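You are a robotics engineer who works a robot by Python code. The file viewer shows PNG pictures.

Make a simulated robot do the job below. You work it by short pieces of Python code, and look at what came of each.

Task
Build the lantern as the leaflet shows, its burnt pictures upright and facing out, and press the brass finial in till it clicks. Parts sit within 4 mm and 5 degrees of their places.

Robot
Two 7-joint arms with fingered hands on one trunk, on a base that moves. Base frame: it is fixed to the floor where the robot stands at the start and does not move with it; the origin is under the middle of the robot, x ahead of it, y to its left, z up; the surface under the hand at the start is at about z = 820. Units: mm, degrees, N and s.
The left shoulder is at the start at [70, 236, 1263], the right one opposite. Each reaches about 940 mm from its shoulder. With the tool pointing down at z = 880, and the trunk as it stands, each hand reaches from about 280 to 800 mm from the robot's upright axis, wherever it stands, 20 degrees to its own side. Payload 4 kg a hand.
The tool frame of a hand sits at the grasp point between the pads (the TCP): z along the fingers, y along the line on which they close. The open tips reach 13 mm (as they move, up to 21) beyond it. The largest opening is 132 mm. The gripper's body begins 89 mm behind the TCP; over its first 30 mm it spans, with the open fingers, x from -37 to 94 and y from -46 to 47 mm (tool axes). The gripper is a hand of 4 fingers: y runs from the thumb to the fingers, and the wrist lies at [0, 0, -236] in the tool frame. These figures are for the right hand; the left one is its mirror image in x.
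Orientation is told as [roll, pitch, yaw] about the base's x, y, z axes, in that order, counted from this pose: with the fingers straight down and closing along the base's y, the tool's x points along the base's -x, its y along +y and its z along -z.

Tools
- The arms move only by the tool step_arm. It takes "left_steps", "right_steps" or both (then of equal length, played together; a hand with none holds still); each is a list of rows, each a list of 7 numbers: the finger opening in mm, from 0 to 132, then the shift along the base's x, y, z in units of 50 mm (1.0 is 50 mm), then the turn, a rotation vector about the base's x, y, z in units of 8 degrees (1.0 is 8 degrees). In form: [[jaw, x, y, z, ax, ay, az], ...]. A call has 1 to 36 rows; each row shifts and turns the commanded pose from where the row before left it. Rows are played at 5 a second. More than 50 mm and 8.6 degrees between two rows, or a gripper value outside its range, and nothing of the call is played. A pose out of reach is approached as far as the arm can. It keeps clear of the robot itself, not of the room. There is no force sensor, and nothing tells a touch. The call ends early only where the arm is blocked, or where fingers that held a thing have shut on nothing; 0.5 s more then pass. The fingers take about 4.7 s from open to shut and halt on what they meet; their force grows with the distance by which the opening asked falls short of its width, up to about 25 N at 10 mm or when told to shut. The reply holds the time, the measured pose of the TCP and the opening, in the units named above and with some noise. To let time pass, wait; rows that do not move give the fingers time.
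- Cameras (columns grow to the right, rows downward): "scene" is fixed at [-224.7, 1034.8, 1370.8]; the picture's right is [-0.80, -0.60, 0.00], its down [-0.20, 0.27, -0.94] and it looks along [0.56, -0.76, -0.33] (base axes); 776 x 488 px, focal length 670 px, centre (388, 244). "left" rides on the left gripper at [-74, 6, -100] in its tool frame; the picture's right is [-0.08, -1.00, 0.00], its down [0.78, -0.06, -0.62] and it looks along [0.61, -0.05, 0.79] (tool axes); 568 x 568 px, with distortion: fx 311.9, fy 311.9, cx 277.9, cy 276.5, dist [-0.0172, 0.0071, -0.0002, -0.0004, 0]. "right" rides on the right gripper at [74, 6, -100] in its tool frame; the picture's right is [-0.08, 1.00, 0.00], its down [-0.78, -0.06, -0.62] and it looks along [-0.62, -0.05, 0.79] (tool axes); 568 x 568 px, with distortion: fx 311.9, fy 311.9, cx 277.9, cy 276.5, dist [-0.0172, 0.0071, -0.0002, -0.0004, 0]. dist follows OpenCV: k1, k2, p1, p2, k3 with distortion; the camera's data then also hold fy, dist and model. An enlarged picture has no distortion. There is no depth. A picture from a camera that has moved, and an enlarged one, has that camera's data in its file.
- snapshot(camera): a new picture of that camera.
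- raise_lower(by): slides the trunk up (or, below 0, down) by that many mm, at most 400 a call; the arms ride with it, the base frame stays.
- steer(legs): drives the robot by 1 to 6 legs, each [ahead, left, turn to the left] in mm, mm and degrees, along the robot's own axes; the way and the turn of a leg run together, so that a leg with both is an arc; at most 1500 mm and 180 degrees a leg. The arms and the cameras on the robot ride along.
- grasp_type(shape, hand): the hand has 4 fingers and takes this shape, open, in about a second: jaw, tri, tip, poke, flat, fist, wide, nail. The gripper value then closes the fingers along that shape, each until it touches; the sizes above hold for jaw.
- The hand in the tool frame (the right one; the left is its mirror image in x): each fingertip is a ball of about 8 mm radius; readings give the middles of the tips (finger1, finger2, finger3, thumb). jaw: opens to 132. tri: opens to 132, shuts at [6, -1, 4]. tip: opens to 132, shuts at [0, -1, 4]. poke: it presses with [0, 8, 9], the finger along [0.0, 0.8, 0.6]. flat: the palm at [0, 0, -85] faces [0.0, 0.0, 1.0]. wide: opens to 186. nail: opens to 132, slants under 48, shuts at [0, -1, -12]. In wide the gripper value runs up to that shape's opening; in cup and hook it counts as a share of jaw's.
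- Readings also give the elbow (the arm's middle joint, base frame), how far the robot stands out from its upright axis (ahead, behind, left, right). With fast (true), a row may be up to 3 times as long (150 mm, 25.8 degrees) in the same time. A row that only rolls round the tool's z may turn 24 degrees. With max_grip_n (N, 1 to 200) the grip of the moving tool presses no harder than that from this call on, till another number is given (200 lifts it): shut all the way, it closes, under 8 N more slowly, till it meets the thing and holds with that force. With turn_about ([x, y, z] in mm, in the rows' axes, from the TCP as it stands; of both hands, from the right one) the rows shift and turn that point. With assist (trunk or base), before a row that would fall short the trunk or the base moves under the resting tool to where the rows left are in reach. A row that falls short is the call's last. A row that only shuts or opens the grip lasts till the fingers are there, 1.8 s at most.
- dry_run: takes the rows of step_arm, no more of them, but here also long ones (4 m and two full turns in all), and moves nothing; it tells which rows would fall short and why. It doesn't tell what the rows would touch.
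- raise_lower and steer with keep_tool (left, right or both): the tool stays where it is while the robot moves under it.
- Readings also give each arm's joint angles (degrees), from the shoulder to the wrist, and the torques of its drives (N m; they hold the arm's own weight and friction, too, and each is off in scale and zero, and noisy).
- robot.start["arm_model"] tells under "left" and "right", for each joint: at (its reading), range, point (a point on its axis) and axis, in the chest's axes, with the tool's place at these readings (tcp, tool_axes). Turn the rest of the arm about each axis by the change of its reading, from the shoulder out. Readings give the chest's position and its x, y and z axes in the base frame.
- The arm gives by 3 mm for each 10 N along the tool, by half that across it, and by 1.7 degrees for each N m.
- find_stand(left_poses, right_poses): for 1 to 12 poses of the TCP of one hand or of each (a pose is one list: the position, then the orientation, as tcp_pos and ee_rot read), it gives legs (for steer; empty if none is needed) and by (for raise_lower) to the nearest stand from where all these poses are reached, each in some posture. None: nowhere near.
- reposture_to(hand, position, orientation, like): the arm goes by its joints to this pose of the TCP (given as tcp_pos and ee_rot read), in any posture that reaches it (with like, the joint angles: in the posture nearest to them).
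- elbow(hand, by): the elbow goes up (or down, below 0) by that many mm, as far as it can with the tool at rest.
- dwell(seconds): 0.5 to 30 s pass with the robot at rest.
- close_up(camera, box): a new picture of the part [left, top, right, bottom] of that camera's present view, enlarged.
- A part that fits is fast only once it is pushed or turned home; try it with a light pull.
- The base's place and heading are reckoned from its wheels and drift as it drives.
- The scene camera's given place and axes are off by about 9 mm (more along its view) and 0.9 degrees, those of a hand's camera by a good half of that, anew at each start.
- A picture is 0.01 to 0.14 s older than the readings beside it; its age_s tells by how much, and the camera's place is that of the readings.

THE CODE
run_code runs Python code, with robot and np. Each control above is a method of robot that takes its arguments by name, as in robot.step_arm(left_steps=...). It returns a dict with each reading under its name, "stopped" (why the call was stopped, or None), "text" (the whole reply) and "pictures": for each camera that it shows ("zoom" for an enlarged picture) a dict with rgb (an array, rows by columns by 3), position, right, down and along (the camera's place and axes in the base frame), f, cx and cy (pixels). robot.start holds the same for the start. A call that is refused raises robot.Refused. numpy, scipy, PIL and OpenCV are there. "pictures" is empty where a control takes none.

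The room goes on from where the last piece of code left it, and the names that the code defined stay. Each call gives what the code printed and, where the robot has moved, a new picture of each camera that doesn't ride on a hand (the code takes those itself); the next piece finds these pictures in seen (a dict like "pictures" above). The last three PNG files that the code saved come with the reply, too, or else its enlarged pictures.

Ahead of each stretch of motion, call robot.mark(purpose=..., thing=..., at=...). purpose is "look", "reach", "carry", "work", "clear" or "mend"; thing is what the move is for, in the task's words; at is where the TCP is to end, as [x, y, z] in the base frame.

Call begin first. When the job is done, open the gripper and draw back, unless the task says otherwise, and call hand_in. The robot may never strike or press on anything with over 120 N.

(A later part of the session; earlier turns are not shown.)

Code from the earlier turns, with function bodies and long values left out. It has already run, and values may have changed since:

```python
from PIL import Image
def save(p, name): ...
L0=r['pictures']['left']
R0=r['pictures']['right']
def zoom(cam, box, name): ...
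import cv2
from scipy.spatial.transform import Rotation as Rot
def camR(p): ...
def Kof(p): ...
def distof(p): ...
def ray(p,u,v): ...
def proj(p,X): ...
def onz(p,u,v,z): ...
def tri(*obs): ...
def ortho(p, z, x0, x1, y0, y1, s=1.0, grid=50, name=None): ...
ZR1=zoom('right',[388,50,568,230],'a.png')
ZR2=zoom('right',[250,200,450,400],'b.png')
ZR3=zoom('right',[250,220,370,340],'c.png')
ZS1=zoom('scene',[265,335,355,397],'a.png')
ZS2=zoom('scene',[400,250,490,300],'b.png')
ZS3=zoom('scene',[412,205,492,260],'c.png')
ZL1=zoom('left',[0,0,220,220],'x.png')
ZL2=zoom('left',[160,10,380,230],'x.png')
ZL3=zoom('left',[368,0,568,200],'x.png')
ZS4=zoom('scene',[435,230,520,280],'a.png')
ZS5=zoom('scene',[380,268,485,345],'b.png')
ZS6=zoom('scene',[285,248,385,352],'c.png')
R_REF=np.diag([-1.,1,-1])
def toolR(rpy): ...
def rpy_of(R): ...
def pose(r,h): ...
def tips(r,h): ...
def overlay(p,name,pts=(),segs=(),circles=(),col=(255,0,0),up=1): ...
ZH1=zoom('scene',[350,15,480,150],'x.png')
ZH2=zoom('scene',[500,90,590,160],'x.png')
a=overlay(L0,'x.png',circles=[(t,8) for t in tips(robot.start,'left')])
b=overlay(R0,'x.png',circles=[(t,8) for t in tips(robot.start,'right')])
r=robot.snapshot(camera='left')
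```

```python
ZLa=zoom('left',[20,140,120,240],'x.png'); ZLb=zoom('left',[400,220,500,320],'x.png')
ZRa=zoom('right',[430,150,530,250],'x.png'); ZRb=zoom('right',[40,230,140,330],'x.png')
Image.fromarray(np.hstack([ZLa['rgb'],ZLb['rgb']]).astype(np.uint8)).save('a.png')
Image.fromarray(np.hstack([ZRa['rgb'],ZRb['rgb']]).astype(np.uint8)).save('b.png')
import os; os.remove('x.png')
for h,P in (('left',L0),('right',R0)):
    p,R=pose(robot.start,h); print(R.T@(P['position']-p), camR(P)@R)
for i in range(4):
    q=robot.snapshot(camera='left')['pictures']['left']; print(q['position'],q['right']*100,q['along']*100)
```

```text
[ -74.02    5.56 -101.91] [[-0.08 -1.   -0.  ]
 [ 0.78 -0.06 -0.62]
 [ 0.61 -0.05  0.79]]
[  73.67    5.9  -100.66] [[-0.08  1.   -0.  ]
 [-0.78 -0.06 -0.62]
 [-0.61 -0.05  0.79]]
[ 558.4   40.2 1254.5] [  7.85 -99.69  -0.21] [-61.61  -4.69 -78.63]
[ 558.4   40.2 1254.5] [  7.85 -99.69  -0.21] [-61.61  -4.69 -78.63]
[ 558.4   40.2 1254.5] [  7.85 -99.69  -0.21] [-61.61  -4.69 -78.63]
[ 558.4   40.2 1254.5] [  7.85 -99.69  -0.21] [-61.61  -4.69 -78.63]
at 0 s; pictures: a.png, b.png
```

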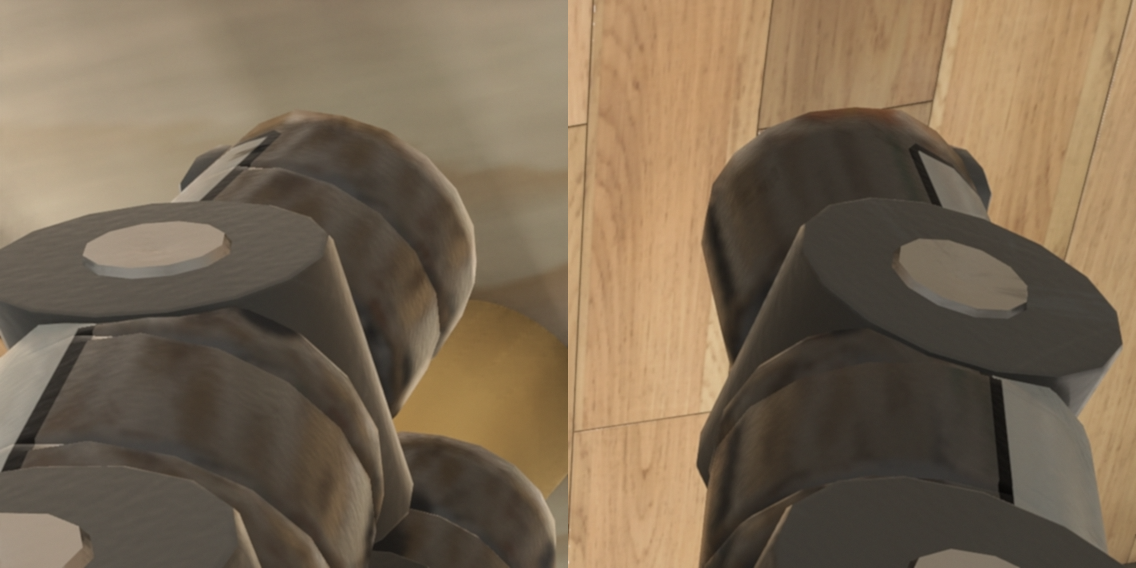

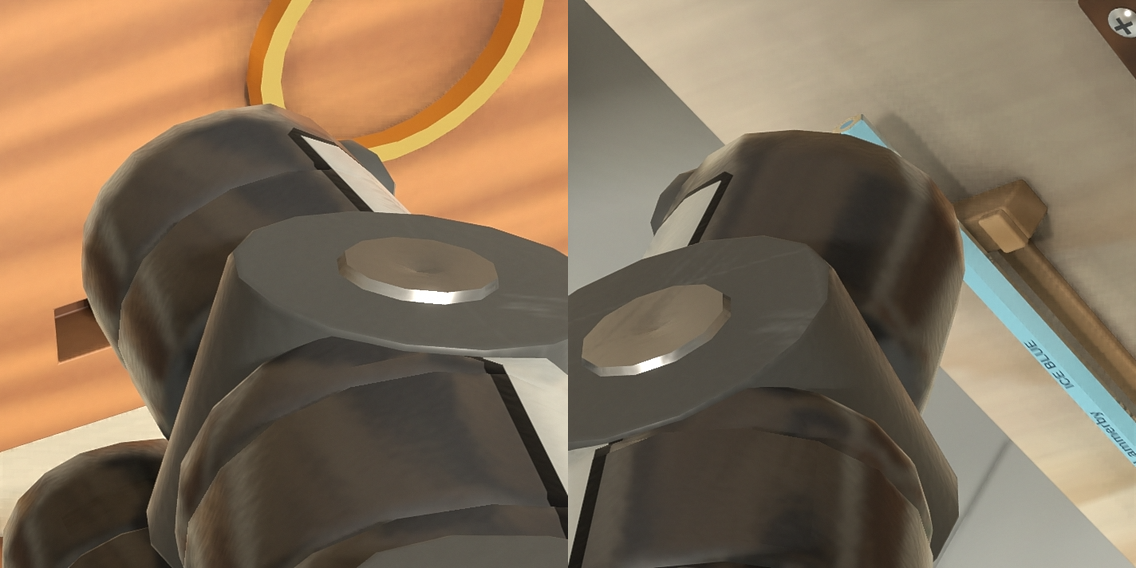

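```python
from scipy.optimize import least_squares
OBS={ 
'bFL':[('scene',ZS4,68,290),('left',ZL3,125,226)],
'bFR':[('scene',ZS4,225,95),('left',ZL3,526,127),('right',ZR2,499,85)],
'bNR':[('scene',ZS4,702,145),('left',ZL3,444,449),('right',ZR1,79,225)],
'bNL':[('scene',ZS4,585,349),('left',ZL3,117,518)],
'hFL':[('scene',ZS4,185,267),('left',ZL3,180,276),('right',ZR1,514,384)],
'hFR':[('scene',ZS4,289,130.5),('left',ZL3,448,210.5)],
'hNR':[('scene',ZS4,597,163.5),('left',ZL3,403,412.5),('right',ZR1,165,270)],
'hNL':[('scene',ZS4,510.5,304),('left',ZL3,167.5,463)],
'ring':[('scene',ZS4,395,195),('left',ZL3,302,348)],
'bFL0':[('scene',ZS4,68,363),('left',ZL3,112,222)],
'bNL0':[('scene',ZS4,582,426),('left',ZL3,105,503)],
'bNR0':[('scene',ZS4,699,214),('right',ZR1,57,213)],
'rFL':[('scene',ZS5,99,210),('left',ZL2,133,200)],
'rFR':[('scene',ZS5,265,76),('left',ZL2,386,170)],
'rNR':[('scene',ZS5,675,151),('left',ZL2,395,466)],
'rNL':[('scene',ZS5,533,298),('left',ZL2,189,486)],
'knob':[('scene',ZS5,392,66),('left',ZL2,273,369)],
'flame':[('scene',ZS5,401,304),('left',ZL2,62,493)],
'P1n':[('scene',ZS6,514,57),('left',ZL1,279,253)],
'P2n':[('scene',ZS6,507,90),('left',ZL1,213,311)],
'P3n':[('scene',ZS6,447,113),('left',ZL1,128,292)],
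'P4n':[('scene',ZS6,437,151),('left',ZL1,67,347)],
'D1':[('scene',ZS3,506,195),('right',ZR3,456,198)],
'D2':[('scene',ZS3,595,75),('right',ZR3,47,332)],
'D3':[('scene',ZS3,539,70),('right',ZR3,72,377)],
'D4':[('scene',ZS3,446,189),('right',ZR3,472,248)],
}
TIPN={'right':np.array([[23,74,4.5],[0,74,4.5],[-23,74,4.5],[0,-76,4.1]]),'left':np.array([[-23,74,4.5],[0,74,4.5],[23,74,4.5],[0,-76,4.1]])}
def tipsN(h): p,R=pose(robot.start,h); return p+TIPN[h]@R.T
TL,TR=tipsN('left'),tipsN('right')
KNOWN=[('scene',ZH1,548/2,884/2,TL[0]),('scene',ZH1,623/2,893/2,TL[1]),('scene',ZH1,699/2,902/2,TL[2]),('scene',ZH1,960/2,801/2,TL[3]),
 ('scene',ZH2,218,410,TR[2]),('scene',ZH2,282,418,TR[1]),('scene',ZH2,345,426,TR[0]),('scene',ZH2,471,343,TR[3])]
SIL=[('left',ZLa,[(300,111),(350,118),(407,142),(457,191),(477,262)],TL[0],0),('left',ZLa,[(440,433),(490,447),(535,485),(555,545)],TL[1],0),
 ('left',ZLb,[(u-568,v) for u,v in [(702,245),(714,183),(758,133),(810,112),(865,107),(915,118)]],TL[3],1),
 ('right',ZRa,[(82,270),(97,197),(130,155),(175,124),(225,109),(272,104)],TR[0],0),('right',ZRa,[(5,535),(28,485),(75,455),(125,441)],TR[1],0),
 ('right',ZRb,[(u-568,v) for u,v in [(745,134),(800,129),(860,137),(920,170),(955,210),(965,260)]],TR[3],1)]
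def fix(p,d):
    q=dict(p); R=camR(p); R2=Rot.from_rotvec(np.radians(d[3:6])).as_matrix().T@R
    q['position']=np.array(p['position'])+R.T@d[:3]; q['right'],q['down'],q['along']=R2; return q
CN=['scene','left','right']; names=list(OBS)
X0=np.array([tri(*[(p,u,v) for c,p,u,v in OBS[n]])[0] for n in names])
def perp(p,u,v,X):
    o,d=ray(p,u,v); w=X-o; return w-d*(w@d)
def res(x):
    D={c:x[6*i:6*i+6] for i,c in enumerate(CN)}; rad=x[18:20]; X=dict(zip(names,x[20:].reshape(-1,3))); out=[]
    for n in names:
        for c,p,u,v in OBS[n]: out+=list(perp(fix(p,D[c]),u,v,X[n])/0.4)
    for c,p,u,v,T in KNOWN: out+=list(perp(fix(p,D[c]),u,v,T)/1.2)
    for c,p,uv,T,k in SIL:
        q=fix(p,D[c])
        for u,v in uv: out.append((np.linalg.norm(perp(q,u,v,T))-rad[k])/1.0)
    out+=list((rad-8.5)/0.5)
    out+=list(D['scene']/np.array([8,8,15,.8,.8,.8]))+list(D['left']/np.array([4,4,6,.45,.45,.45]))+list(D['right']/np.array([4,4,6,.45,.45,.45]))
    for g in (['bFL','bFR','bNR','bNL','hFL','hFR','hNR','hNL'],['bFL0','bNL0','bNR0'],['rFL','rFR','rNR','rNL'],['P1n','P2n','P3n','P4n'],['D1','D2','D3','D4']):
        zz=np.array([X[n][2] for n in g]); out+=list((zz-zz.mean())/0.1)
    return np.array(out)
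sol=least_squares(res,np.r_[np.zeros(18),8.5,8.5,X0.ravel()])
CAL={c:sol.x[6*i:6*i+6].copy() for i,c in enumerate(CN)}; print(CAL,sol.x[18:20],sol.cost,len(sol.fun))
PT=dict(zip(names,sol.x[20:].reshape(-1,3)))
for n in names: print(n,PT[n],[round(float(np.linalg.norm(perp(fix(p,CAL[c]),u,v,PT[n]))),2) for c,p,u,v in OBS[n]])
for a,b in [('hFL','hFR'),('hNL','hNR'),('hFL','hNL'),('hFR','hNR'),('bFL','bFR'),('bNL','bNR'),('bFL','bNL'),('bFR','bNR'),('rFL','rNL'),('rFR','rNR'),('rFL','rFR'),('rNL','rNR'),('D1','D2'),('D4','D3'),('D4','D1'),('D3','D2')]:
    d=PT[a]-PT[b]; print(a,b,round(np.linalg.norm(d),1),round(np.degrees(np.arctan2(d[1],d[0])),2))
```

```text
{'scene': array([-7.31,  1.65, -2.51, -0.12, -1.01,  0.43]), 'left': array([ 1.3 ,  5.27, -3.09, -0.01, -0.05,  0.3 ]), 'right': array([ 4.73, -1.03,  2.97, -0.31, -0.12,  0.27])} [8.28 8.86] 16.316264520513112 266
bFL [ 525.69 -118.55  839.93] [0.39, 0.37]
bFR [ 569.19 -261.84  839.91] [0.31, 0.24, 0.44]
bNR [ 449.84 -298.8   839.93] [0.13, 0.16, 0.25]
bNL [ 405.92 -156.18  839.94] [0.02, 0.01]
hFL [ 510.29 -147.49  839.95] [0.14, 0.06, 0.11]
hFR [ 540.98 -246.93  839.95] [0.17, 0.11]
hNR [ 464.57 -270.45  839.96] [0.19, 0.25, 0.13]
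hNL [ 434.06 -171.21  839.95] [0.17, 0.06]
ring [ 487.94 -208.85  845.  ] [0.17, 0.17]
bFL0 [ 525.61 -119.57  820.6 ] [0.07, 0.03]
bNL0 [ 406.08 -156.41  820.59] [0.26, 0.18]
bNR0 [ 450.06 -299.14  820.63] [0.29, 0.14]
rFL [500.48 113.48 833.7 ] [0.48, 0.47]
rFR [520.5   -1.14 833.7 ] [0.33, 0.31]
rNR [382.02 -25.68 833.7 ] [0.17, 0.17]
rNL [361.77  89.46 833.72] [0.2, 0.09]
knob [441.    44.58 871.88] [0.02, 0.02]
flame [363.58 155.31 857.34] [0.16, 0.16]
P1n [498.98 187.52 941.59] [0.3, 0.25]
P2n [478.49 216.25 941.62] [0.35, 0.22]
P3n [482.61 245.14 941.58] [0.21, 0.1]
P4n [461.88 274.77 941.6 ] [0.05, 0.05]
D1 [ 608.29 -351.83  837.92] [0.24, 0.08]
D2 [ 645.78 -465.51  837.94] [0.27, 0.21]
D3 [ 662.9  -460.46  837.95] [0.32, 0.37]
D4 [ 625.29 -346.71  837.92] [0.3, 0.19]
hFL hFR 104.1 107.15
hNL hNR 103.8 107.09
hFL hNL 79.8 17.28
hFR hNR 79.9 17.11
bFL bFR 149.7 106.89
bNL bNR 149.2 107.11
bFL bNL 125.5 17.44
bFR bNR 124.9 17.21
rFL rNL 140.8 9.83
rFR rNR 140.6 10.05
rFL rFR 116.4 99.91
rNL rNR 116.9 99.97
D1 D2 119.7 108.25
D4 D3 119.8 108.3
D4 D1 17.8 16.77
D3 D2 17.9 16.46
at 0 s; pictures: none, as the robot has not moved
```

```python
FS=lambda p:fix(p,CAL['scene']); FLc=lambda p:fix(p,CAL['left']); FRc=lambda p:fix(p,CAL['right'])
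def poly(p,uv,z,label=''):
    P=np.array([onz(p,u,v,z) for u,v in uv]); 
    print(label,'c',P.mean(0),[ (round(float(np.linalg.norm(P[(i+1)%len(P)]-P[i])),1), round(float(np.degrees(np.arctan2(*(P[(i+1)%len(P)]-P[i])[1::-1]))),1)) for i in range(len(P))]); return P
poly(FRc(ZR1),[(142,259),(186,242),(187,281),(146,298)],840,'holeNR')
poly(FRc(ZR1),[(495,376),(538,360),(532,393),(490,409)],840,'holeFL')
poly(FLc(ZL3),[(435,198),(468,189),(461,223),(428,232)],840,'holeFR')
poly(FRc(ZR3),[(458,202),(510,184),(521,218),(470,234)],835,'tenon D top')
poly(FRc(ZR3),[(47,332),(52,350),(66,361),(72,377)],838,'D groove')
print(poly(FS(ZS1),[(160,339),(186,343),(215,350),(243,356),(515,74),(490,70),(463,65),(438,62)],838,'A top'))
poly(FS(ZS1),[(138,394),(190,404),(228,367),(174,356)],835,'A tenon')
print(poly(FS(ZS2),[(111,207),(119,198),(128,190),(137,182),(597,255),(590,263),(581,271),(573,280)],838,'B top'))
print(poly(FLc(ZL2),[(470,109),(483,107),(497,105),(511,103),(507,384),(495,385),(484,387),(473,389)],838,'B top L'))
print(poly(FS(ZS3),[(167,346),(186,350),(207,354),(227,359),(416,230),(397,227),(378,223),(360,221)],838,'C top'))
print(poly(FS(ZS6),[(196,121),(201,118),(437,151),(433,155)],941.6,'P4'))
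print(poly(FS(ZS6),[(269,92),(274,89),(447,113),(442,116)],941.6,'P3'))
print(poly(FS(ZS6),[(273,64),(278,61),(507,90),(502,93)],941.6,'P2'))
print(poly(FS(ZS6),[(342,38),(347,35),(514,57),(509,60)],941.6,'P1'))
poly(FLc(ZL1),[(268,257),(279,253)],941.6,'P1 thick');poly(FLc(ZL1),[(203,315),(213,311)],941.6,'P2 thick')
ZS7=zoom('scene',[375,310,470,385],'a.png')
ZS8=zoom('scene',[372,230,432,268],'b.png')
ZS9=zoom('scene',[292,305,372,355],'c.png')
```

```text
holeNR c [ 464.66 -270.25  840.  ] [(12.7, 107.2), (11.8, 15.3), (12.1, -70.6), (12.3, -162.0)]
holeFL c [ 510.45 -147.44  840.  ] [(12.3, 110.0), (11.6, 16.1), (12.3, -68.8), (11.8, -163.7)]
holeFR c [ 540.81 -246.92  840.  ] [(12.1, -71.4), (11.9, -161.1), (12.4, 108.9), (11.9, 17.7)]
tenon D top c [ 615.13 -342.04  835.  ] [(14.3, 109.4), (12.2, 18.2), (14.1, -72.3), (11.8, -161.0)]
D groove c [ 654.51 -463.01  838.  ] [(6.9, 5.1), (5.8, 37.8), (6.5, 9.3), (18.6, -163.8)]
A top c [463.23 377.85 838.  ] [(5.5, -159.3), (6.5, -166.8), (6.1, -164.6), (119.9, -73.3), (5.8, 18.2), (6.4, 15.7), (5.7, 22.3), (119.1, 106.6)]
[[454.71 437.72 838.  ]
 [449.58 435.79 838.  ]
 [443.21 434.3  838.  ]
 [437.28 432.67 838.  ]
 [471.75 317.83 838.  ]
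 [477.25 319.64 838.  ]
 [483.42 321.37 838.  ]
 [488.66 323.52 838.  ]]
A tenon c [444.09 442.32 835.  ] [(11.1, -162.4), (14.2, -74.9), (11.8, 16.4), (14.4, 107.8)]
B top c [488.39 -55.1  838.  ] [(6.3, -73.0), (5.8, -77.4), (5.8, -77.4), (119.8, -167.7), (5.4, 103.1), (5.6, 98.6), (6.0, 102.8), (118.9, 12.6)]
[[544.4  -33.47 838.  ]
 [546.24 -39.45 838.  ]
 [547.5  -45.08 838.  ]
 [548.77 -50.75 838.  ]
 [431.73 -76.2  838.  ]
 [430.51 -70.92 838.  ]
 [429.68 -65.4  838.  ]
 [428.34 -59.52 838.  ]]
B top L c [488.72 -55.08 838.  ] [(5.5, -78.5), (5.9, -79.1), (5.9, -79.1), (119.0, -167.6), (6.2, 99.0), (5.7, 104.6), (5.7, 104.6), (119.5, 12.3)]
[[545.22 -33.91 838.  ]
 [546.31 -39.33 838.  ]
 [547.44 -45.17 838.  ]
 [548.57 -50.99 838.  ]
 [432.34 -76.51 838.  ]
 [431.38 -70.41 838.  ]
 [429.95 -64.93 838.  ]
 [428.52 -59.42 838.  ]]
C top c [ 613.05 -249.45  838.  ] [(5.9, -177.0), (6.3, -174.4), (6.5, 178.3), (120.3, -82.3), (5.8, 8.1), (6.2, 0.7), (5.3, 15.5), (118.5, 97.1)]
[[ 614.52 -189.74  838.  ]
 [ 608.65 -190.04  838.  ]
 [ 602.38 -190.65  838.  ]
 [ 595.91 -190.46  838.  ]
 [ 612.05 -309.67  838.  ]
 [ 617.79 -308.85  838.  ]
 [ 624.03 -308.78  838.  ]
 [ 629.1  -307.37  838.  ]]
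P4 c [506.37 289.7  941.6 ] [(3.2, -79.6), (93.8, -163.6), (3.8, 109.1), (94.3, 16.1)]
[[551.25 304.43 941.6 ]
 [551.82 301.3  941.6 ]
 [461.83 274.76 941.6 ]
 [460.59 278.33 941.6 ]]
P3 c [515.89 256.94 941.6 ] [(3.3, -79.9), (70.5, -164.0), (3.3, 97.2), (70.4, 16.0)]
[[549.45 268.3  941.6 ]
 [550.04 265.02 941.6 ]
 [482.24 245.6  941.6 ]
 [481.83 248.86 941.6 ]]
P2 c [523.63 230.97 941.6 ] [(3.5, -79.3), (94.1, -162.9), (3.4, 96.9), (93.8, 17.1)]
[[568.21 246.49 941.6 ]
 [568.86 243.09 941.6 ]
 [478.94 215.47 941.6 ]
 [478.53 218.85 941.6 ]]
P1 c [532.17 199.17 941.6 ] [(3.6, -79.7), (70.6, -164.1), (3.6, 97.6), (70.5, 15.9)]
[[565.77 210.61 941.6 ]
 [566.42 207.04 941.6 ]
 [498.47 187.73 941.6 ]
 [498.   191.28 941.6 ]]
P1 thick c [498.43 189.72 941.6 ] [(4.5, -69.7), (4.5, 110.3)]
P2 thick c [477.7  218.54 941.6 ] [(4.4, -68.1), (4.4, 111.9)]
at 0 s; pictures: a.png, b.png, c.png
```

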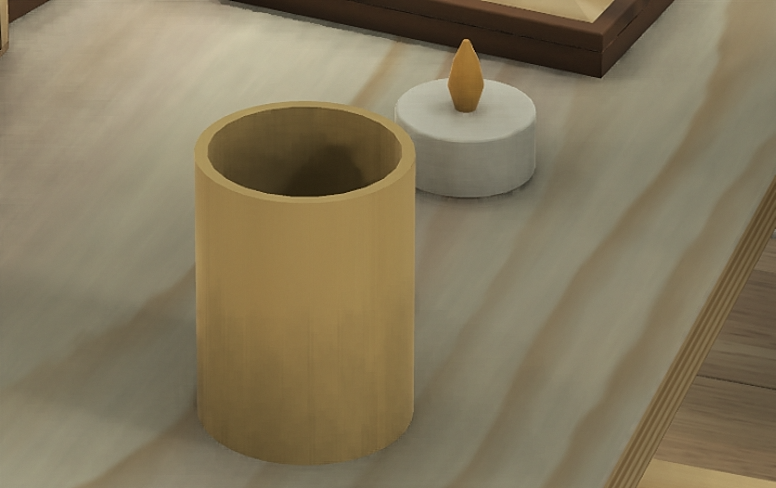

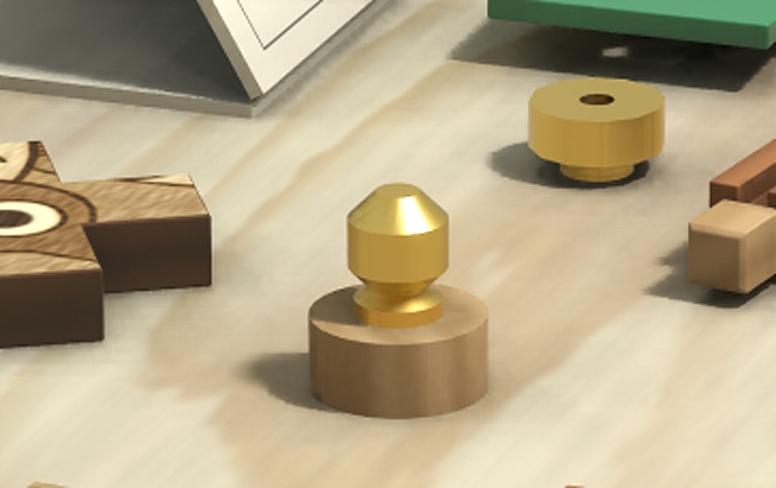

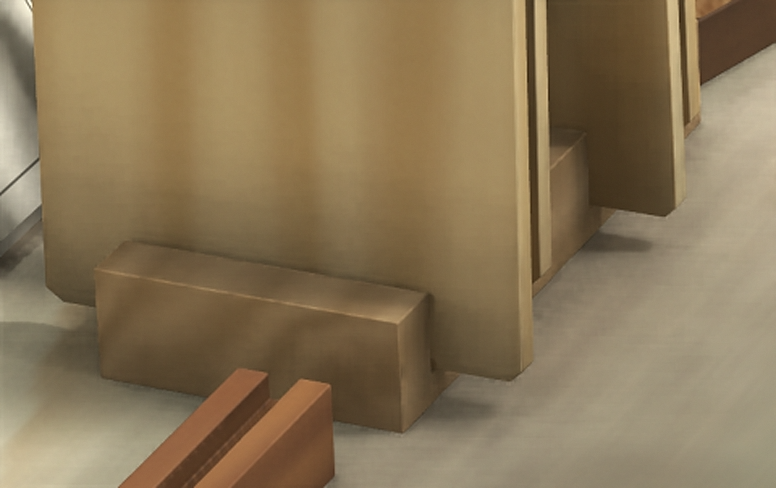

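```python
def circ(p,uv,z):
    P=np.array([onz(p,u,v,z) for u,v in uv])[:,:2]
    A=np.c_[2*P,np.ones(len(P))]; s=np.linalg.lstsq(A,(P**2).sum(1),rcond=None)[0]; r=np.sqrt(s[2]+s[0]**2+s[1]**2)
    return s[:2],round(2*r,1),np.round(np.linalg.norm(P-s[:2],axis=1)-r,1)
p=FS(ZS7)
print('chim bottom',circ(p,[(197,413),(215,443),(255,461),(305,466),(360,459),(398,441),(414,415)],820.3))
for z in (896,898,900,902): print('chim top',z,circ(p,[(195,150),(305,101),(415,151),(305,202)],z),circ(p,[(208,150),(305,107),(402,151),(305,196)],z))
print('candle bottom',circ(p,[(416,189),(440,195),(467,197),(505,192),(536,166)],820.3))
for z in (835,836,837,838): print('candle top',z,circ(p,[(395,109),(466,77),(536,109),(466,141)],z))
print('ring',circ(FS(ZS4),[(302,195),(395,163),(488,196),(395,227)],845),circ(FS(ZS4),[(316,195),(395,168),(475,196),(395,222)],845))
print('ring R',circ(FRc(ZR1),[(276,355),(305,296),(385,256),(436,300),(405,366),(350,404)],845),circ(FRc(ZR1),[(289,355),(320,298),(380,269),(423,303),(395,357),(340,395)],845))
print('knob',circ(FS(ZS5),[(336,66),(392,44),(449,66),(392,88)],872),circ(FS(ZS5),[(378,66),(392,60.5),(406,66),(392,71.5)],872), circ(FLc(ZL2),[(238,370),(273,332),(308,368),(274,405)],872))
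for z in (854,856,858): print('knob bottom',z,circ(FS(ZS5),[(337,114),(355,130),(392,135),(430,130),(447,114)],z))
p=FS(ZS8)
print('holder bottom',circ(p,[(310,386),(335,408),(398,418),(460,410),(487,386)],820.3))
for z in (834,835,836,837): print('holder top',z,circ(p,[(308,314),(340,339),(398,347),(455,340),(489,314),(455,288),(340,288)],z))
def atxy(p,u,v,xy):
    o,d=ray(p,u,v); w=np.array(xy)-o[:2]; t=(w@w)/(d[:2]@w); X=o+t*d; n=np.array([w[1],-w[0]])/np.linalg.norm(w); return round(float((X[:2]-xy)@n),1),round(float(X[2]),1)
c=circ(p,[(308,314),(340,339),(398,347),(455,340),(489,314),(455,288),(340,288)],835.3)[0]
for uv in [(398,188),(379,190),(417,190),(347,220),(448,220),(347,265),(448,265),(372,290),(424,290),(353,297),(442,297),(355,312),(442,312)]: print(uv,atxy(p,*uv,c))
p=FS(ZS9)
for uv in [(523,370),(510,380),(433,293)]: print(uv,atxy(p,*uv,np.array([460.6,278.3])))
print(atxy(p,433,293,np.array([477.5,283.2])))
```

```text
chim bottom (array([323.49, 285.73]), np.float64(53.1), array([-0.2,  0.3,  0.3, -0.4, -0.1,  0.2,  0. ]))
chim top 896 (array([317.11, 294.33]), np.float64(51.6), array([ 0.1, -0.1,  0.1, -0.1])) (array([317.03, 294.44]), np.float64(45.4), array([ 0.1, -0.1,  0.1, -0.1]))
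chim top 898 (array([314.84, 297.48]), np.float64(51.3), array([ 0.1, -0.1,  0.1, -0.1])) (array([314.76, 297.59]), np.float64(45.3), array([ 0.1, -0.1,  0.1, -0.1]))
chim top 900 (array([312.57, 300.63]), np.float64(51.1), array([ 0.1, -0.1,  0.1, -0.1])) (array([312.49, 300.74]), np.float64(45.1), array([ 0.1, -0.1,  0.1, -0.1]))
chim top 902 (array([310.3 , 303.79]), np.float64(50.9), array([ 0.1, -0.1,  0.1, -0.1])) (array([310.22, 303.89]), np.float64(44.9), array([ 0.1, -0.1,  0.1, -0.1]))
candle bottom (array([364.34, 155.76]), np.float64(40.0), array([ 0.1, -0.1, -0.1,  0.1, -0. ]))
candle top 835 (array([365.45, 152.82]), np.float64(38.2), array([-0.,  0., -0.,  0.]))
candle top 836 (array([364.36, 154.48]), np.float64(38.1), array([-0.,  0., -0.,  0.]))
candle top 837 (array([363.26, 156.14]), np.float64(38.0), array([-0.,  0., -0.,  0.]))
candle top 838 (array([362.17, 157.8 ]), np.float64(37.9), array([-0.,  0., -0.,  0.]))
ring (array([ 488.16, -209.39]), np.float64(46.0), array([-0.1,  0.1, -0.1,  0.1])) (array([ 487.99, -209.37]), np.float64(39.1), array([ 0. , -0. ,  0. , -0.1]))
ring R (array([ 487.83, -209.07]), np.float64(46.3), array([-0.3,  0.2,  0. ,  0. , -0.3,  0.4])) (array([ 487.45, -209.15]), np.float64(37.9), array([-0.1, -0.3,  0.2,  0.6, -1.2,  0.8]))
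knob (array([440.86,  44.59]), np.float64(34.5), array([-0.1,  0.1, -0.1,  0.1])) (array([440.86,  44.83]), np.float64(8.6), array([-0.,  0., -0.,  0.])) (array([440.79,  44.55]), np.float64(33.2), array([-0.1,  0.1, -0.1,  0.1]))
knob bottom 854 (array([443.85,  40.24]), np.float64(33.8), array([-0.1,  0.3, -0.3,  0.1,  0. ]))
knob bottom 856 (array([441.27,  44.12]), np.float64(33.6), array([-0.1,  0.3, -0.3,  0.1,  0. ]))
knob bottom 858 (array([438.7,  48. ]), np.float64(33.5), array([-0.1,  0.3, -0.3,  0.1,  0. ]))
holder bottom (array([ 626.01, -108.88]), np.float64(31.5), array([ 0.1, -0.2, -0.1,  0.3, -0.2]))
holder top 834 (array([ 626.15, -108.92]), np.float64(32.8), array([-0.4, -0.2,  0.3,  0.2, -0.3, -0. ,  0.4]))
holder top 835 (array([ 624.57, -106.77]), np.float64(32.7), array([-0.4, -0.2,  0.3,  0.2, -0.3, -0. ,  0.4]))
holder top 836 (array([ 622.99, -104.63]), np.float64(32.7), array([-0.4, -0.2,  0.3,  0.2, -0.3, -0. ,  0.4]))
holder top 837 (array([ 621.41, -102.48]), np.float64(32.6), array([-0.4, -0.2,  0.3,  0.2, -0.3, -0. ,  0.4]))
(398, 188) (0.1, 858.9)
(379, 190) (-3.3, 858.5)
(417, 190) (3.4, 858.5)
(347, 220) (-8.9, 853.0)
(448, 220) (8.8, 852.8)
(347, 265) (-9.0, 844.5)
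(448, 265) (8.8, 844.4)
(372, 290) (-4.6, 839.8)
(424, 290) (4.5, 839.7)
(353, 297) (-8.0, 838.5)
(442, 297) (7.7, 838.4)
(355, 312) (-7.7, 835.7)
(442, 312) (7.7, 835.6)
(523, 370) (-1.7, 827.2)
(510, 380) (-4.1, 825.3)
(433, 293) (-16.9, 843.1)
(-1.2, 839.2)
at 0 s; pictures: none, as the robot has not moved
```

```python
import time
from scipy.spatial.transform import Slerp
AM=robot.start['arm_model']
ST={k:v for k,v in robot.start.items() if k not in('pictures','arm_model')}
def fk(h,q,st=None):
    st=st or ST; m=AM[h]; T=np.eye(4); pts=[]
    for i in range(7):
        a=np.array(m['axis'][i],float); a/=np.linalg.norm(a); p=np.array(m['point'][i])
        pts.append(T[:3,:3]@p+T[:3,3])
        R=Rot.from_rotvec(a*np.radians(q[i]-m['at'][i])).as_matrix(); A=np.eye(4); A[:3,:3]=R; A[:3,3]=p-R@p; T=T@A
    C=np.array(st['chest axes']).T; c=np.array(st['chest position'])
    return c+C@(T[:3,:3]@np.array(m['tcp'])+T[:3,3]), C@T[:3,:3]@np.array(m['tool_axes']).T, np.array(pts)@C.T+c
def ik(h,P,R,q0,w=0.02,st=None):
    rg=np.array(AM[h]['range'],float); q0=np.clip(np.array(q0,float),rg[:,0]+1.01,rg[:,1]-1.01)
    def f(q):
        p,Rr,_=fk(h,q,st); return np.r_[p-P,Rot.from_matrix(Rr@R.T).as_rotvec()*300,w*(q-q0)]
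    s=least_squares(f,q0,bounds=(rg[:,0]+1,rg[:,1]-1),max_nfev=60); return s.x,np.linalg.norm(s.fun[:6])
for h in('left','right'): print(fk(h,ST[h+'_joint angles'])[0],ST[h+'_tcp_pos'])
CMD={h:[np.array(ST[h+'_tcp_pos'],float),toolR([0,0,0]),132.] for h in('left','right')}
def down(yaw): return toolR([0,0,yaw])
def plan(h,wps,v=38,w=7.5,blend=30,start=None,ease=True,gv=5.5):
    """wps: list of (pos,R,gap) (None keeps). Returns list of poses, one per row, on a rounded path."""
    p,R,g=start or CMD[h]; P=[np.array(p,float)];Rs=[R];G=[g]
    for a in wps:
        P.append(P[-1] if a[0] is None else np.array(a[0],float)); Rs.append(Rs[-1] if a[1] is None else a[1]); G.append(G[-1] if a[2] is None else a[2])
    T=[0.]
    for i in range(1,len(P)):
        vv=wps[i-1][3] if len(wps[i-1])>3 else v
        T.append(T[-1]+max(np.linalg.norm(P[i]-P[i-1])/vv,np.degrees(Rot.from_matrix(Rs[i]@Rs[i-1].T).magnitude())/w,abs(G[i]-G[i-1])/gv,1e-3))
    T=np.array(T);P=np.array(P); sl=Slerp(T,Rot.from_matrix(np.array(Rs)))
    def pos(t):
        for i in range(1,len(P)-1):
            l0=np.linalg.norm(P[i]-P[i-1]);l1=np.linalg.norm(P[i+1]-P[i])
            if min(l0,l1)<1e-6: continue
            b=min(blend,l0*.45,l1*.45); t0=T[i]-(T[i]-T[i-1])*b/l0; t1=T[i]+(T[i+1]-T[i])*b/l1
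            if b>0 and t0<t<t1:
                s=(t-t0)/(t1-t0); A=P[i]+(P[i-1]-P[i])*b/l0; B=P[i]+(P[i+1]-P[i])*b/l1
                return (1-s)**2*A+2*s*(1-s)*P[i]+s*s*B
        return np.array([np.interp(t,T,P[:,k]) for k in range(3)])
    if ease and T[-1]>2.2:
        n=int(np.ceil(T[-1]-2.2)); sp=np.array([.35,.75]+[1]*n+[.75,.35])
    else: sp=np.ones(int(np.ceil(T[-1]-1e-6)))
    ts=np.minimum(np.cumsum(sp)/sp.sum()*T[-1],T[-1])
    return [(pos(t),sl(t).as_matrix(),float(np.interp(t,T,G))) for t in ts]
def rows_of(h,poses,start=None):
    p,R,g=start or CMD[h]; out=[]
    for P,Q,G in poses:
        out.append([float(G)]+[float(a) for a in (P-p)/50]+[float(a) for a in np.degrees(Rot.from_matrix(Q@R.T).as_rotvec())/8]); p,R=P,Q
    return out
LOG=[]
def upd(r):
    ST.update({k:v for k,v in r.items() if k not in('pictures',)}); LOG.append((dict(ST),{h:list(CMD[h]) for h in CMD}))
def show(h):
    print(h,'t',ST['t'],'tcp',ST[h+'_tcp_pos'],'rot',ST[h+'_ee_rot'],'gap',ST[h+'_finger_gap'],'| cmd',CMD[h][0],rpy_of(CMD[h][1]),CMD[h][2]); print('  tips',ST[h+'_fingertips']); print('  q',ST[h+'_joint angles'],'tau',ST[h+'_joint torques'],'elb',ST[h+'_elbow'],'chest',ST['chest position'])
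def play(left=None,right=None,quiet=False,**kw):
    D={h:list(v) for h,v in(('left',left),('right',right)) if v}
    n=max(len(v) for v in D.values())
    for h in D: D[h]+= [D[h][-1]]*(n-len(D[h]))
    for i in range(0,n,36):
        r=robot.step_arm(**{h+'_steps':rows_of(h,D[h][i:i+36]) for h in D},**kw)
        for h in D: CMD[h]=list(D[h][min(i+36,n)-1])
        upd(r)
        if r['stopped']:
            print('STOPPED',r['stopped']); print(r['text']); raise RuntimeError('stopped')
    if not quiet:
        for h in D: show(h)
    return r
def dry(h,poses):
    r=robot.dry_run(**{h+'_steps':rows_of(h,poses)}); print(r['text']); return r
r=dry('left',[(np.array(p,float),down(y),60) for p,y in [((364,155,900),-50),((364,155,840),-50),((364,155,950),-50),((487,-209,950),-60),((487,-209,860),-60)]]); print(r.keys())
```

```text
[ 481.03   36.2  1155.41] [484.2, 35.0, 1152.7]
[ 444.75 -429.22 1059.67] [446.4, -429.8, 1057.6]
left hand would fall short: row 4, 5 (row 4: joint 2, 5 at its end (1 is at the shoulder); short by 13.0 mm and 0.0 degrees; no clear posture reaches the last pose from here; it does with the base 100.0 mm ahead and 0.0 to the left; it does with the tool turned by [-4.0, -14.0, 0.0] degrees about the base axes; with assist the robot looks for a place from which the rows are in reach)
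left fingertips at the last pose, as now bent (base frame): [[561.0, -191.0, 857.0], [549.0, -171.0, 857.0], [538.0, -151.0, 857.0], [420.0, -246.0, 858.0]]
dict_keys(['stopped', 'text', 'left hand would fall short', 'left fingertips at the last pose, as now bent (base frame)', 'pictures'])
at 0 s; pictures: scene
```

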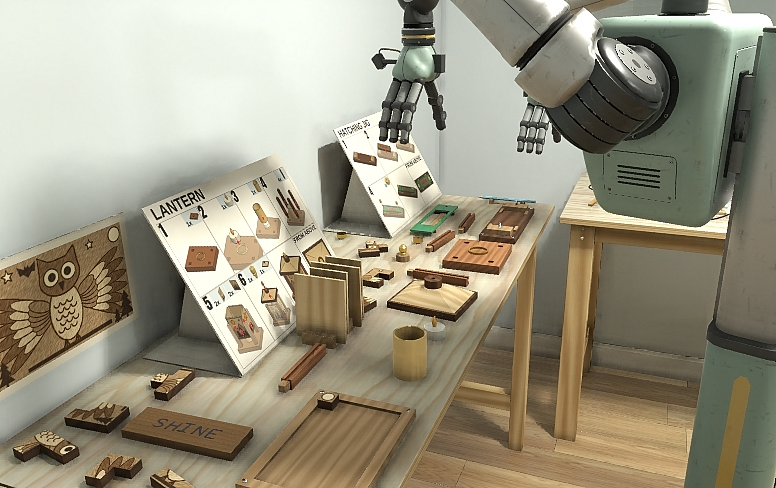

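```python
TH=17.15; U=np.array([np.cos(np.radians(TH)),np.sin(np.radians(TH)),0]); V=np.array([-U[1],U[0],0]); Z=np.array([0,0,1.])
BC=np.array([487.5,-209.0,840.])
HOLE={'FL':BC+40*U+52*V,'FR':BC+40*U-52*V,'NL':BC-40*U+52*V,'NR':BC-40*U-52*V}
def axesR(x,z): x=np.array(x,float);z=np.array(z,float); return np.stack([x,np.cross(z,x),z],1)
LP={'candle':((364,155,836),down(-40)),'chim':((323,285,880),down(-20)),'ctr':((487,-209,856),down(-40)),'ctrhi':((487,-209,980),down(-40)),'A':((463,378,833),down(107)),'B':((488,-55,833),down(12)),
'P4':((506,290,950),down(16)),'P1':((532,199,1000),down(16)),'pR':((503,-259,950),down(17)),'pRhi':((503,-259,1090),down(17)),'pN':((449,-221,950),down(107)),'pNhi':((449,-221,1090),down(107)),'pFhi':((525,-197,1090),down(107))}
RP={'C':((616,-275,833),down(97.5)),'D':((643,-432,833),down(108)),'FL':(HOLE['FL']+89*Z,axesR(Z,V)),'FR':(HOLE['FR']+89*Z,axesR(Z,U)),'NRh':(HOLE['NR']+89*Z,axesR(Z,-V)),'NL':(HOLE['NL']+112*Z,down(17)),'NR':(HOLE['NR']+112*Z,down(17)),'fin':((626,-109,853),down(0)),'B':((460,-61,833),down(12)),'roof':((441,45,868),down(10))}
def stand(x,y,hd,dz=0):
    C=Rot.from_euler('z',hd,degrees=True).as_matrix(); return {'chest axes':C.T,'chest position':np.array([x,y,1262.7+dz])+C@np.array([4.5,-2,0])}
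rng=np.random.default_rng(0)
def best_margin(h,P,R,st,n=3):
    rg=np.array(AM[h]['range'],float); best=(-99,None)
    for k in range(n):
        q0=np.array(AM[h]['at']) if k==0 else rng.uniform(rg[:,0]*.7+rg[:,1]*.3,rg[:,0]*.3+rg[:,1]*.7)
        def f(q):
            p,Rr,_=fk(h,q,st); m=np.minimum(q-rg[:,0],rg[:,1]-q)
            return np.r_[p-P,Rot.from_matrix(Rr@R.T).as_rotvec()*300,0.05*np.maximum(0,35-m)]
        s=least_squares(f,q0,bounds=(rg[:,0],rg[:,1]),max_nfev=50); e=np.linalg.norm(s.fun[:6])
        m=np.minimum(s.x-rg[:,0],rg[:,1]-s.x).min() if e<1 else -e
        if m>best[0]: best=(m,s.x)
    return best
t0=time.time()
for S in [(0,-150,0),(30,-130,-5),(0,0,-18),(40,-80,-10)]:
    st=stand(*S)
    print(S,'L',{k:int(best_margin('left',np.array(p),R,st,1)[0]) for k,(p,R) in LP.items()})
    print('     R',{k:int(best_margin('right',np.array(p),R,st,2)[0]) for k,(p,R) in RP.items()})
print(time.time()-t0)
f=lambda D,ks:[[float(a) for a in list(D[k][0])+list(rpy_of(D[k][1]))] for k in ks]
print(robot.find_stand(left_poses=f(LP,list(LP)[:12]),right_poses=f(RP,['C','D','FL','FR','NL','NR','fin']))['text'])
```

```text
(0, -150, 0) L {'candle': 11, 'chim': 7, 'ctr': 19, 'ctrhi': 20, 'A': 17, 'B': 24, 'P4': 7, 'P1': 10, 'pR': 11, 'pRhi': 11, 'pN': 18, 'pNhi': 20, 'pFhi': 19}
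     R {'C': 22, 'D': -73, 'FL': 4, 'FR': 27, 'NRh': -99, 'NL': 26, 'NR': 23, 'fin': 8, 'B': 14, 'roof': 0}
(30, -130, -5) L {'candle': 7, 'chim': 7, 'ctr': 22, 'ctrhi': 23, 'A': 15, 'B': 23, 'P4': 1, 'P1': 5, 'pR': 15, 'pRhi': 16, 'pN': 21, 'pNhi': 23, 'pFhi': 24}
     R {'C': 22, 'D': 6, 'FL': 34, 'FR': 25, 'NRh': -99, 'NL': -93, 'NR': -33, 'fin': 4, 'B': 12, 'roof': 0}
(0, 0, -18) L {'candle': 4, 'chim': -20, 'ctr': 19, 'ctrhi': 19, 'A': 20, 'B': 24, 'P4': 0, 'P1': 4, 'pR': 10, 'pRhi': 9, 'pN': 17, 'pNhi': 18, 'pFhi': 19}
     R {'C': 10, 'D': 20, 'FL': 0, 'FR': 36, 'NRh': -92, 'NL': -86, 'NR': 22, 'fin': -6, 'B': 15, 'roof': 0}
(40, -80, -10) L {'candle': 2, 'chim': -3, 'ctr': 21, 'ctrhi': 22, 'A': 20, 'B': 23, 'P4': 0, 'P1': 3, 'pR': 14, 'pRhi': 14, 'pN': 19, 'pNhi': 21, 'pFhi': 23}
     R {'C': 22, 'D': 20, 'FL': 8, 'FR': 25, 'NRh': -71, 'NL': -82, 'NR': -27, 'fin': 10, 'B': -3, 'roof': -99}
7.785159111022949
code15:30: UserWarning: Gimbal lock detected. Setting third angle to zero since it is not possible to uniquely determine all angles.
  print(robot.find_stand(left_poses=f(LP,list(LP)[:12]),right_poses=f(RP,['C','D','FL','FR','NL','NR','fin']))['text'])
legs: [[75.0, -150.0, 0.0]]
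by: 0.0
at 0 s; pictures: scene
```

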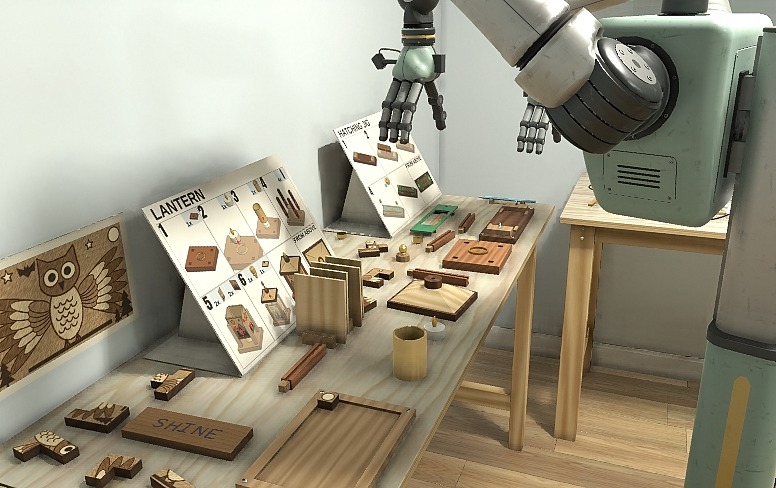

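```python
def fkb(h,Q,st):
    m=AM[h]; N=len(Q); R=np.tile(np.eye(3),(N,1,1)); t=np.zeros((N,3)); ax=[];pt=[]
    for i in range(7):
        a=np.array(m['axis'][i],float); a/=np.linalg.norm(a); p=np.array(m['point'][i])
        ax.append(R@a); pt.append(R@p+t)
        Ri=Rot.from_rotvec(np.radians(Q[:,i]-m['at'][i])[:,None]*a).as_matrix()
        t=t+np.einsum('nij,nj->ni',R,p-Ri@p); R=R@Ri
    C=np.array(st['chest axes']).T; c=np.array(st['chest position'])
    return (R@np.array(m['tcp'])+t)@C.T+c, C@R@np.array(m['tool_axes']).T, np.stack(ax,1)@C.T, np.stack(pt,1)@C.T+c
def ikb(h,P,R,st=None,N=120,Q=None,it=25):
    st=st or ST; rg=np.array(AM[h]['range'],float)
    if Q is None: Q=np.random.default_rng(1).uniform(rg[:,0],rg[:,1],(N,7))
    for k in range(it):
        p,Rr,ax,pt=fkb(h,Q,st); e=np.c_[np.array(P)-p,Rot.from_matrix(R@Rr.transpose(0,2,1)).as_rotvec()*250]
        J=np.concatenate([np.cross(ax,p[:,None]-pt),ax*250],2).transpose(0,2,1)
        dq=np.einsum('nji,nj->ni',J,np.linalg.solve(J@J.transpose(0,2,1)+100*np.eye(6),e[...,None])[...,0])
        dq=np.degrees(dq); dq*=np.minimum(1,30/(np.abs(dq).max(1,keepdims=True)+1e-9)); Q=(Q+dq+180)%360-180
    err=np.linalg.norm(e,axis=1); m=np.minimum(Q-rg[:,0],rg[:,1]-Q).min(1); ok=err<1
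    o=np.argsort(-m[ok]); return Q[ok][o],m[ok][o],pt[ok][o]
def branches(h,P,R,st=None,N=200):
    Q,m,pt=ikb(h,P,R,st,N); out={}
    for q,mm,p in zip(Q,m,pt):
        k=('F' if q[1]>90 else 'N')+('+' if q[5]>0 else '-')
        if k not in out and mm>0: out[k]=(mm,q,p[3])
    return out
for S in [(0,-150,0),(50,-150,0),(50,-120,0)]:
    st=stand(*S); print(S)
    for h,D in(('left',LP),('right',RP)):
        for k,(p,R) in D.items():
            b=branches(h,p,R,st); print('  ',h,k,{a:(int(v[0]),v[1].round().astype(int).tolist()) if S==(50,-150,0) else int(v[0]) for a,v in b.items()})
```

```text
(0, -150, 0)
   left candle {'N-': 12, 'F-': 7}
   left chim {'N-': 15, 'F-': 14, 'F+': 12, 'N+': 2}
   left ctr {'N+': 19, 'N-': 6}
   left ctrhi {'N+': 20}
   left A {'N+': 25, 'N-': 13, 'F+': 10}
   left B {'N+': 23, 'N-': 19}
   left P4 {'F+': 18, 'N+': 14}
   left P1 {'F+': 13, 'N+': 12}
   left pR {'N+': 12}
   left pRhi {'N+': 13}
   left pN {'N+': 20}
   left pNhi {'N+': 21}
   left pFhi {'N+': 20}
   right C {'N+': 23, 'N-': 6}
   right D {'N+': 20, 'N-': 7}
   right FL {'N+': 48}
   right FR {'N-': 29}
   right NRh {}
   right NL {'N+': 24}
   right NR {'N+': 22}
   right fin {'N+': 8, 'N-': 5}
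   right B {'N+': 16, 'N-': 12}
   right roof {'N-': 1, 'N+': 0}
(50, -150, 0)
   left candle {'N-': (8, [78, 71, -103, 135, -75, -20, -158]), 'F-': (7, [-58, 131, 17, 137, -41, -16, -153])}
   left chim {'N-': (9, [93, -9, 109, 135, 74, -10, -143]), 'F-': (8, [3, 109, -35, 136, -54, -7, -163])}
   left ctr {'N+': (20, [99, -3, -118, 95, -61, 6, -123]), 'N-': (12, [91, 0, -108, 93, -72, 0, -127])}
   left ctrhi {'N+': (22, [116, 0, -113, 102, -62, 21, -118])}
   left A {'N+': (25, [97, 4, 120, 98, 59, 3, 6]), 'F+': (18, [-47, 124, -3, 101, -33, 13, -41]), 'N-': (17, [92, 1, 114, 97, 66, -1, 10])}
   left B {'N-': (22, [96, 22, -120, 110, -62, -4, -82]), 'N+': (13, [105, 16, -133, 111, -49, 1, -78])}
   left P4 {'F+': (24, [-39, 123, 18, 109, -58, 15, -124]), 'N+': (12, [117, -10, 123, 110, 56, 16, -81])}
   left P1 {'F+': (17, [-45, 129, 37, 112, -66, 19, -112]), 'N+': (10, [128, 55, -133, 111, -73, 16, -114])}
   left pR {'N+': (14, [109, -9, -113, 89, -64, 20, -65])}
   left pRhi {'N+': (16, [126, -7, -108, 89, -68, 36, -66])}
   left pN {'N+': (20, [111, -2, -111, 106, -63, 14, 35])}
   left pNhi {'N+': (23, [131, 0, -108, 107, -61, 35, 36])}
   left pFhi {'N+': (23, [131, 1, -116, 96, -60, 38, 23])}
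   right C {'N+': (23, [95, 19, -122, 83, -60, 8, -32]), 'N-': (11, [86, 22, -106, 81, -72, 0, -39])}
   right D {'N+': (20, [94, 35, -120, 78, -63, 9, -64]), 'N-': (10, [84, 38, -102, 75, -73, 0, -70])}
   right FL {'N+': (49, [52, 40, -81, 81, -32, 60, 122])}
   right FR {'N-': (23, [10, 44, -78, 120, 60, -11, 109]), 'F-': (0, [166, 146, 134, 122, 36, -5, 101])}
   right NRh {}
   right NL {'N+': (22, [116, 10, -117, 122, -58, 11, 91])}
   right NR {'N+': (19, [115, 28, -119, 125, -64, 9, 76])}
   right fin {'N+': (17, [93, -6, -118, 62, -66, 15, 70]), 'N-': (5, [32, -16, -24, 74, 1, -110, -62])}
   right B {'N+': (16, [92, -6, -114, 92, -65, 1, 87]), 'N-': (16, [90, -6, -112, 92, -68, 0, 85])}
   right roof {'N-': (2, [85, -21, -100, 73, -80, -2, 84]), 'N+': (1, [90, -22, -106, 75, -75, 4, 87])}
(50, -120, 0)
   left candle {'N-': 7, 'F-': 4}
   left chim {'F-': 5, 'N-': 5}
   left ctr {'N+': 17}
   left ctrhi {'N+': 18}
   left A {'N+': 22, 'N-': 18, 'F+': 17}
   left B {'N-': 24, 'N+': 19}
   left P4 {'F+': 22, 'N+': 11}
   left P1 {'F+': 15, 'N+': 13}
   left pR {'N+': 9}
   left pRhi {'N+': 11}
   left pN {'N+': 16}
   left pNhi {'N+': 18}
   left pFhi {'N+': 19}
   right C {'N+': 23, 'N-': 10}
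   right D {'N+': 22, 'N-': 10}
   right FL {'N+': 50}
   right FR {'N-': 22, 'F-': 4}
   right NRh {}
   right NL {'N+': 19}
   right NR {'N+': 17}
   right fin {'N+': 21, 'N-': 5}
   right B {'N+': 20, 'N-': 19}
   right roof {'N+': 5, 'N-': 4}
at 0 s; pictures: none, as the robot has not moved
```

```python
for S in [(20,-150,0,-100),(20,-150,0,-200),(20,-150,0,100)]:
    st=stand(*S); print(S)
    for h,D in(('left',LP),('right',RP)):
        print('  ',h,{k:{a:int(v[0]) for a,v in branches(h,p,R,st,120).items()} for k,(p,R) in D.items()})
def dryS(h,seq,off):
    r=robot.dry_run(**{h+'_steps':rows_of(h,[(np.array(p,float)-off,R,60) for p,R in seq])}); return r['text'].split('\n')[0][:260]
seqL1=[((364,155,900),down(-40)),((364,155,840),down(-40)),((364,155,950),down(-40)),((487,-209,950),down(-40)),((487,-209,860),down(-40)),((487,-209,950),down(-40)),((323,285,950),down(0)),((323,285,880),down(0)),((323,285,990),down(0)),((487,-209,990),down(-40)),((487,-209,900),down(-40)),((400,100,1000),down(50)),((463,378,1000),down(107)),((463,378,835),down(107))]
seqR1=[((616,-275,950),down(97)),((616,-275,835),down(97)),((616,-275,950),down(97)),(HOLE['FL']+130*Z,axesR(Z,V)),(HOLE['FL']+89*Z,axesR(Z,V)),((643,-432,950),down(108)),((643,-432,835),down(108)),((643,-432,950),down(108)),(HOLE['FR']+130*Z,axesR(Z,U)),(HOLE['FR']+89*Z,axesR(Z,U)),(HOLE['NL']+200*Z,down(17)),(HOLE['NL']+112*Z,down(17))]
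for off in [(20,-150,0),(20,-150,-100),(20,-150,-200)]:
    print(off); print(' L',dryS('left',seqL1,np.array(off))); print(' R',dryS('right',seqR1,np.array(off)))
```

```text
(20, -150, 0, -100)
   left {'candle': {'N-': 4, 'F-': 4, 'F+': 4, 'N+': 4}, 'chim': {'F+': 7, 'N+': 6}, 'ctr': {'N+': 20}, 'ctrhi': {'N+': 22}, 'A': {'F+': 20, 'N+': 17}, 'B': {'N+': 22}, 'P4': {'F+': 18, 'N+': 6}, 'P1': {'F+': 9, 'N+': 6}, 'pR': {'N+': 14}, 'pRhi': {'N+': 11}, 'pN': {'N+': 21}, 'pNhi': {'N+': 22}, 'pFhi': {'N+': 19}}
   right {'C': {'N+': 21}, 'D': {'N+': 17}, 'FL': {'N+': 42}, 'FR': {'N-': 11}, 'NRh': {}, 'NL': {'N+': 18}, 'NR': {'N+': 13}, 'fin': {'N+': 13}, 'B': {'N+': 16}, 'roof': {'N+': 2}}
(20, -150, 0, -200)
   left {'candle': {'F+': 1, 'N+': 1}, 'chim': {'F+': 7, 'N+': 6}, 'ctr': {'N+': 21}, 'ctrhi': {'N+': 20}, 'A': {'N+': 25, 'F+': 13}, 'B': {'N+': 23}, 'P4': {'N+': 16, 'F+': 10}, 'P1': {'F+': 4, 'N+': 3}, 'pR': {'N+': 13}, 'pRhi': {'N+': 7}, 'pN': {'N+': 22}, 'pNhi': {'N+': 14}, 'pFhi': {'N+': 12}}
   right {'C': {'N+': 19}, 'D': {'N+': 13}, 'FL': {'N+': 32}, 'FR': {}, 'NRh': {}, 'NL': {'N+': 13}, 'NR': {'N+': 8}, 'fin': {'N+': 13}, 'B': {'N+': 19}, 'roof': {'N+': 2}}
(20, -150, 0, 100)
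   left {'candle': {'N-': 10}, 'chim': {'N-': 17, 'F-': 12}, 'ctr': {'N-': 19, 'N+': 17}, 'ctrhi': {'N+': 19, 'N-': 3}, 'A': {'N+': 30, 'N-': 24}, 'B': {'N-': 21, 'N+': 6}, 'P4': {'N+': 18, 'N-': 12, 'F+': 8}, 'P1': {'N+': 17, 'F+': 7, 'N-': 4}, 'pR': {'N+': 13, 'N-': 3}, 'pRhi': {'N+': 14}, 'pN': {'N+': 18, 'N-': 13}, 'pNhi': {'N+': 20}, 'pFhi': {'N+': 21}}
   right {'C': {'N+': 22, 'N-': 18}, 'D': {'N-': 22, 'N+': 22}, 'FL': {'N+': 40}, 'FR': {'N+': 44, 'N-': 26}, 'NRh': {}, 'NL': {'N+': 25, 'N-': 22}, 'NR': {'N-': 23, 'N+': 17}, 'fin': {'N-': 10, 'N+': 5}, 'B': {'N-': 14, 'N+': 11}, 'roof': {'N-': 0}}
(20, -150, 0)
 L left hand would fall short: row 7, 8, 9, 10 (row 7: joint 3, 5 at its end (1 is at the shoulder); short by 63.0 mm and 5.0 degrees; another posture of the arm reaches the last pose; with assist the robot looks for a place from which the rows are in reach)
 R right hand would fall short: row 1, 2, 3, 4, 5, 6, 7, 8, 9, 10, 11, 12 (row 1: joint 1, 2 at its end (1 is at the shoulder); short by 98.0 mm and 26.0 degrees; another posture of the arm reaches the last pose; with assist the robot looks for a place from which
(20, -150, -100)
 L left hand would fall short: row 7, 8, 9, 10, 13, 14 (row 7: joint 3, 5 at its end (1 is at the shoulder); short by 92.0 mm and 7.0 degrees; another posture of the arm reaches the last pose; with assist the robot looks for a place from which the rows are in rea
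 R right hand would fall short: row 1, 2, 3, 4, 5, 6, 7, 8, 9, 10, 11, 12 (row 1: joint 1, 2, 5 at its end (1 is at the shoulder); short by 83.0 mm and 23.0 degrees; another posture of the arm reaches the last pose; with assist the robot looks for a place from wh
(20, -150, -200)
 L left hand would fall short: row 7, 8, 9, 10, 13, 14 (row 7: joint 1, 5 at its end (1 is at the shoulder); short by 123.0 mm and 9.0 degrees; another posture of the arm reaches the last pose; with assist the robot looks for a place from which the rows are in re
 R right hand would fall short: row 1, 2, 3, 4, 5, 6, 7, 8, 9, 10, 11, 12 (row 1: joint 2, 5 at its end (1 is at the shoulder); short by 108.0 mm and 29.0 degrees; the last pose is in reach with the trunk moved by 50.0 mm; with assist the robot looks for a place
at 0 s; pictures: scene
```

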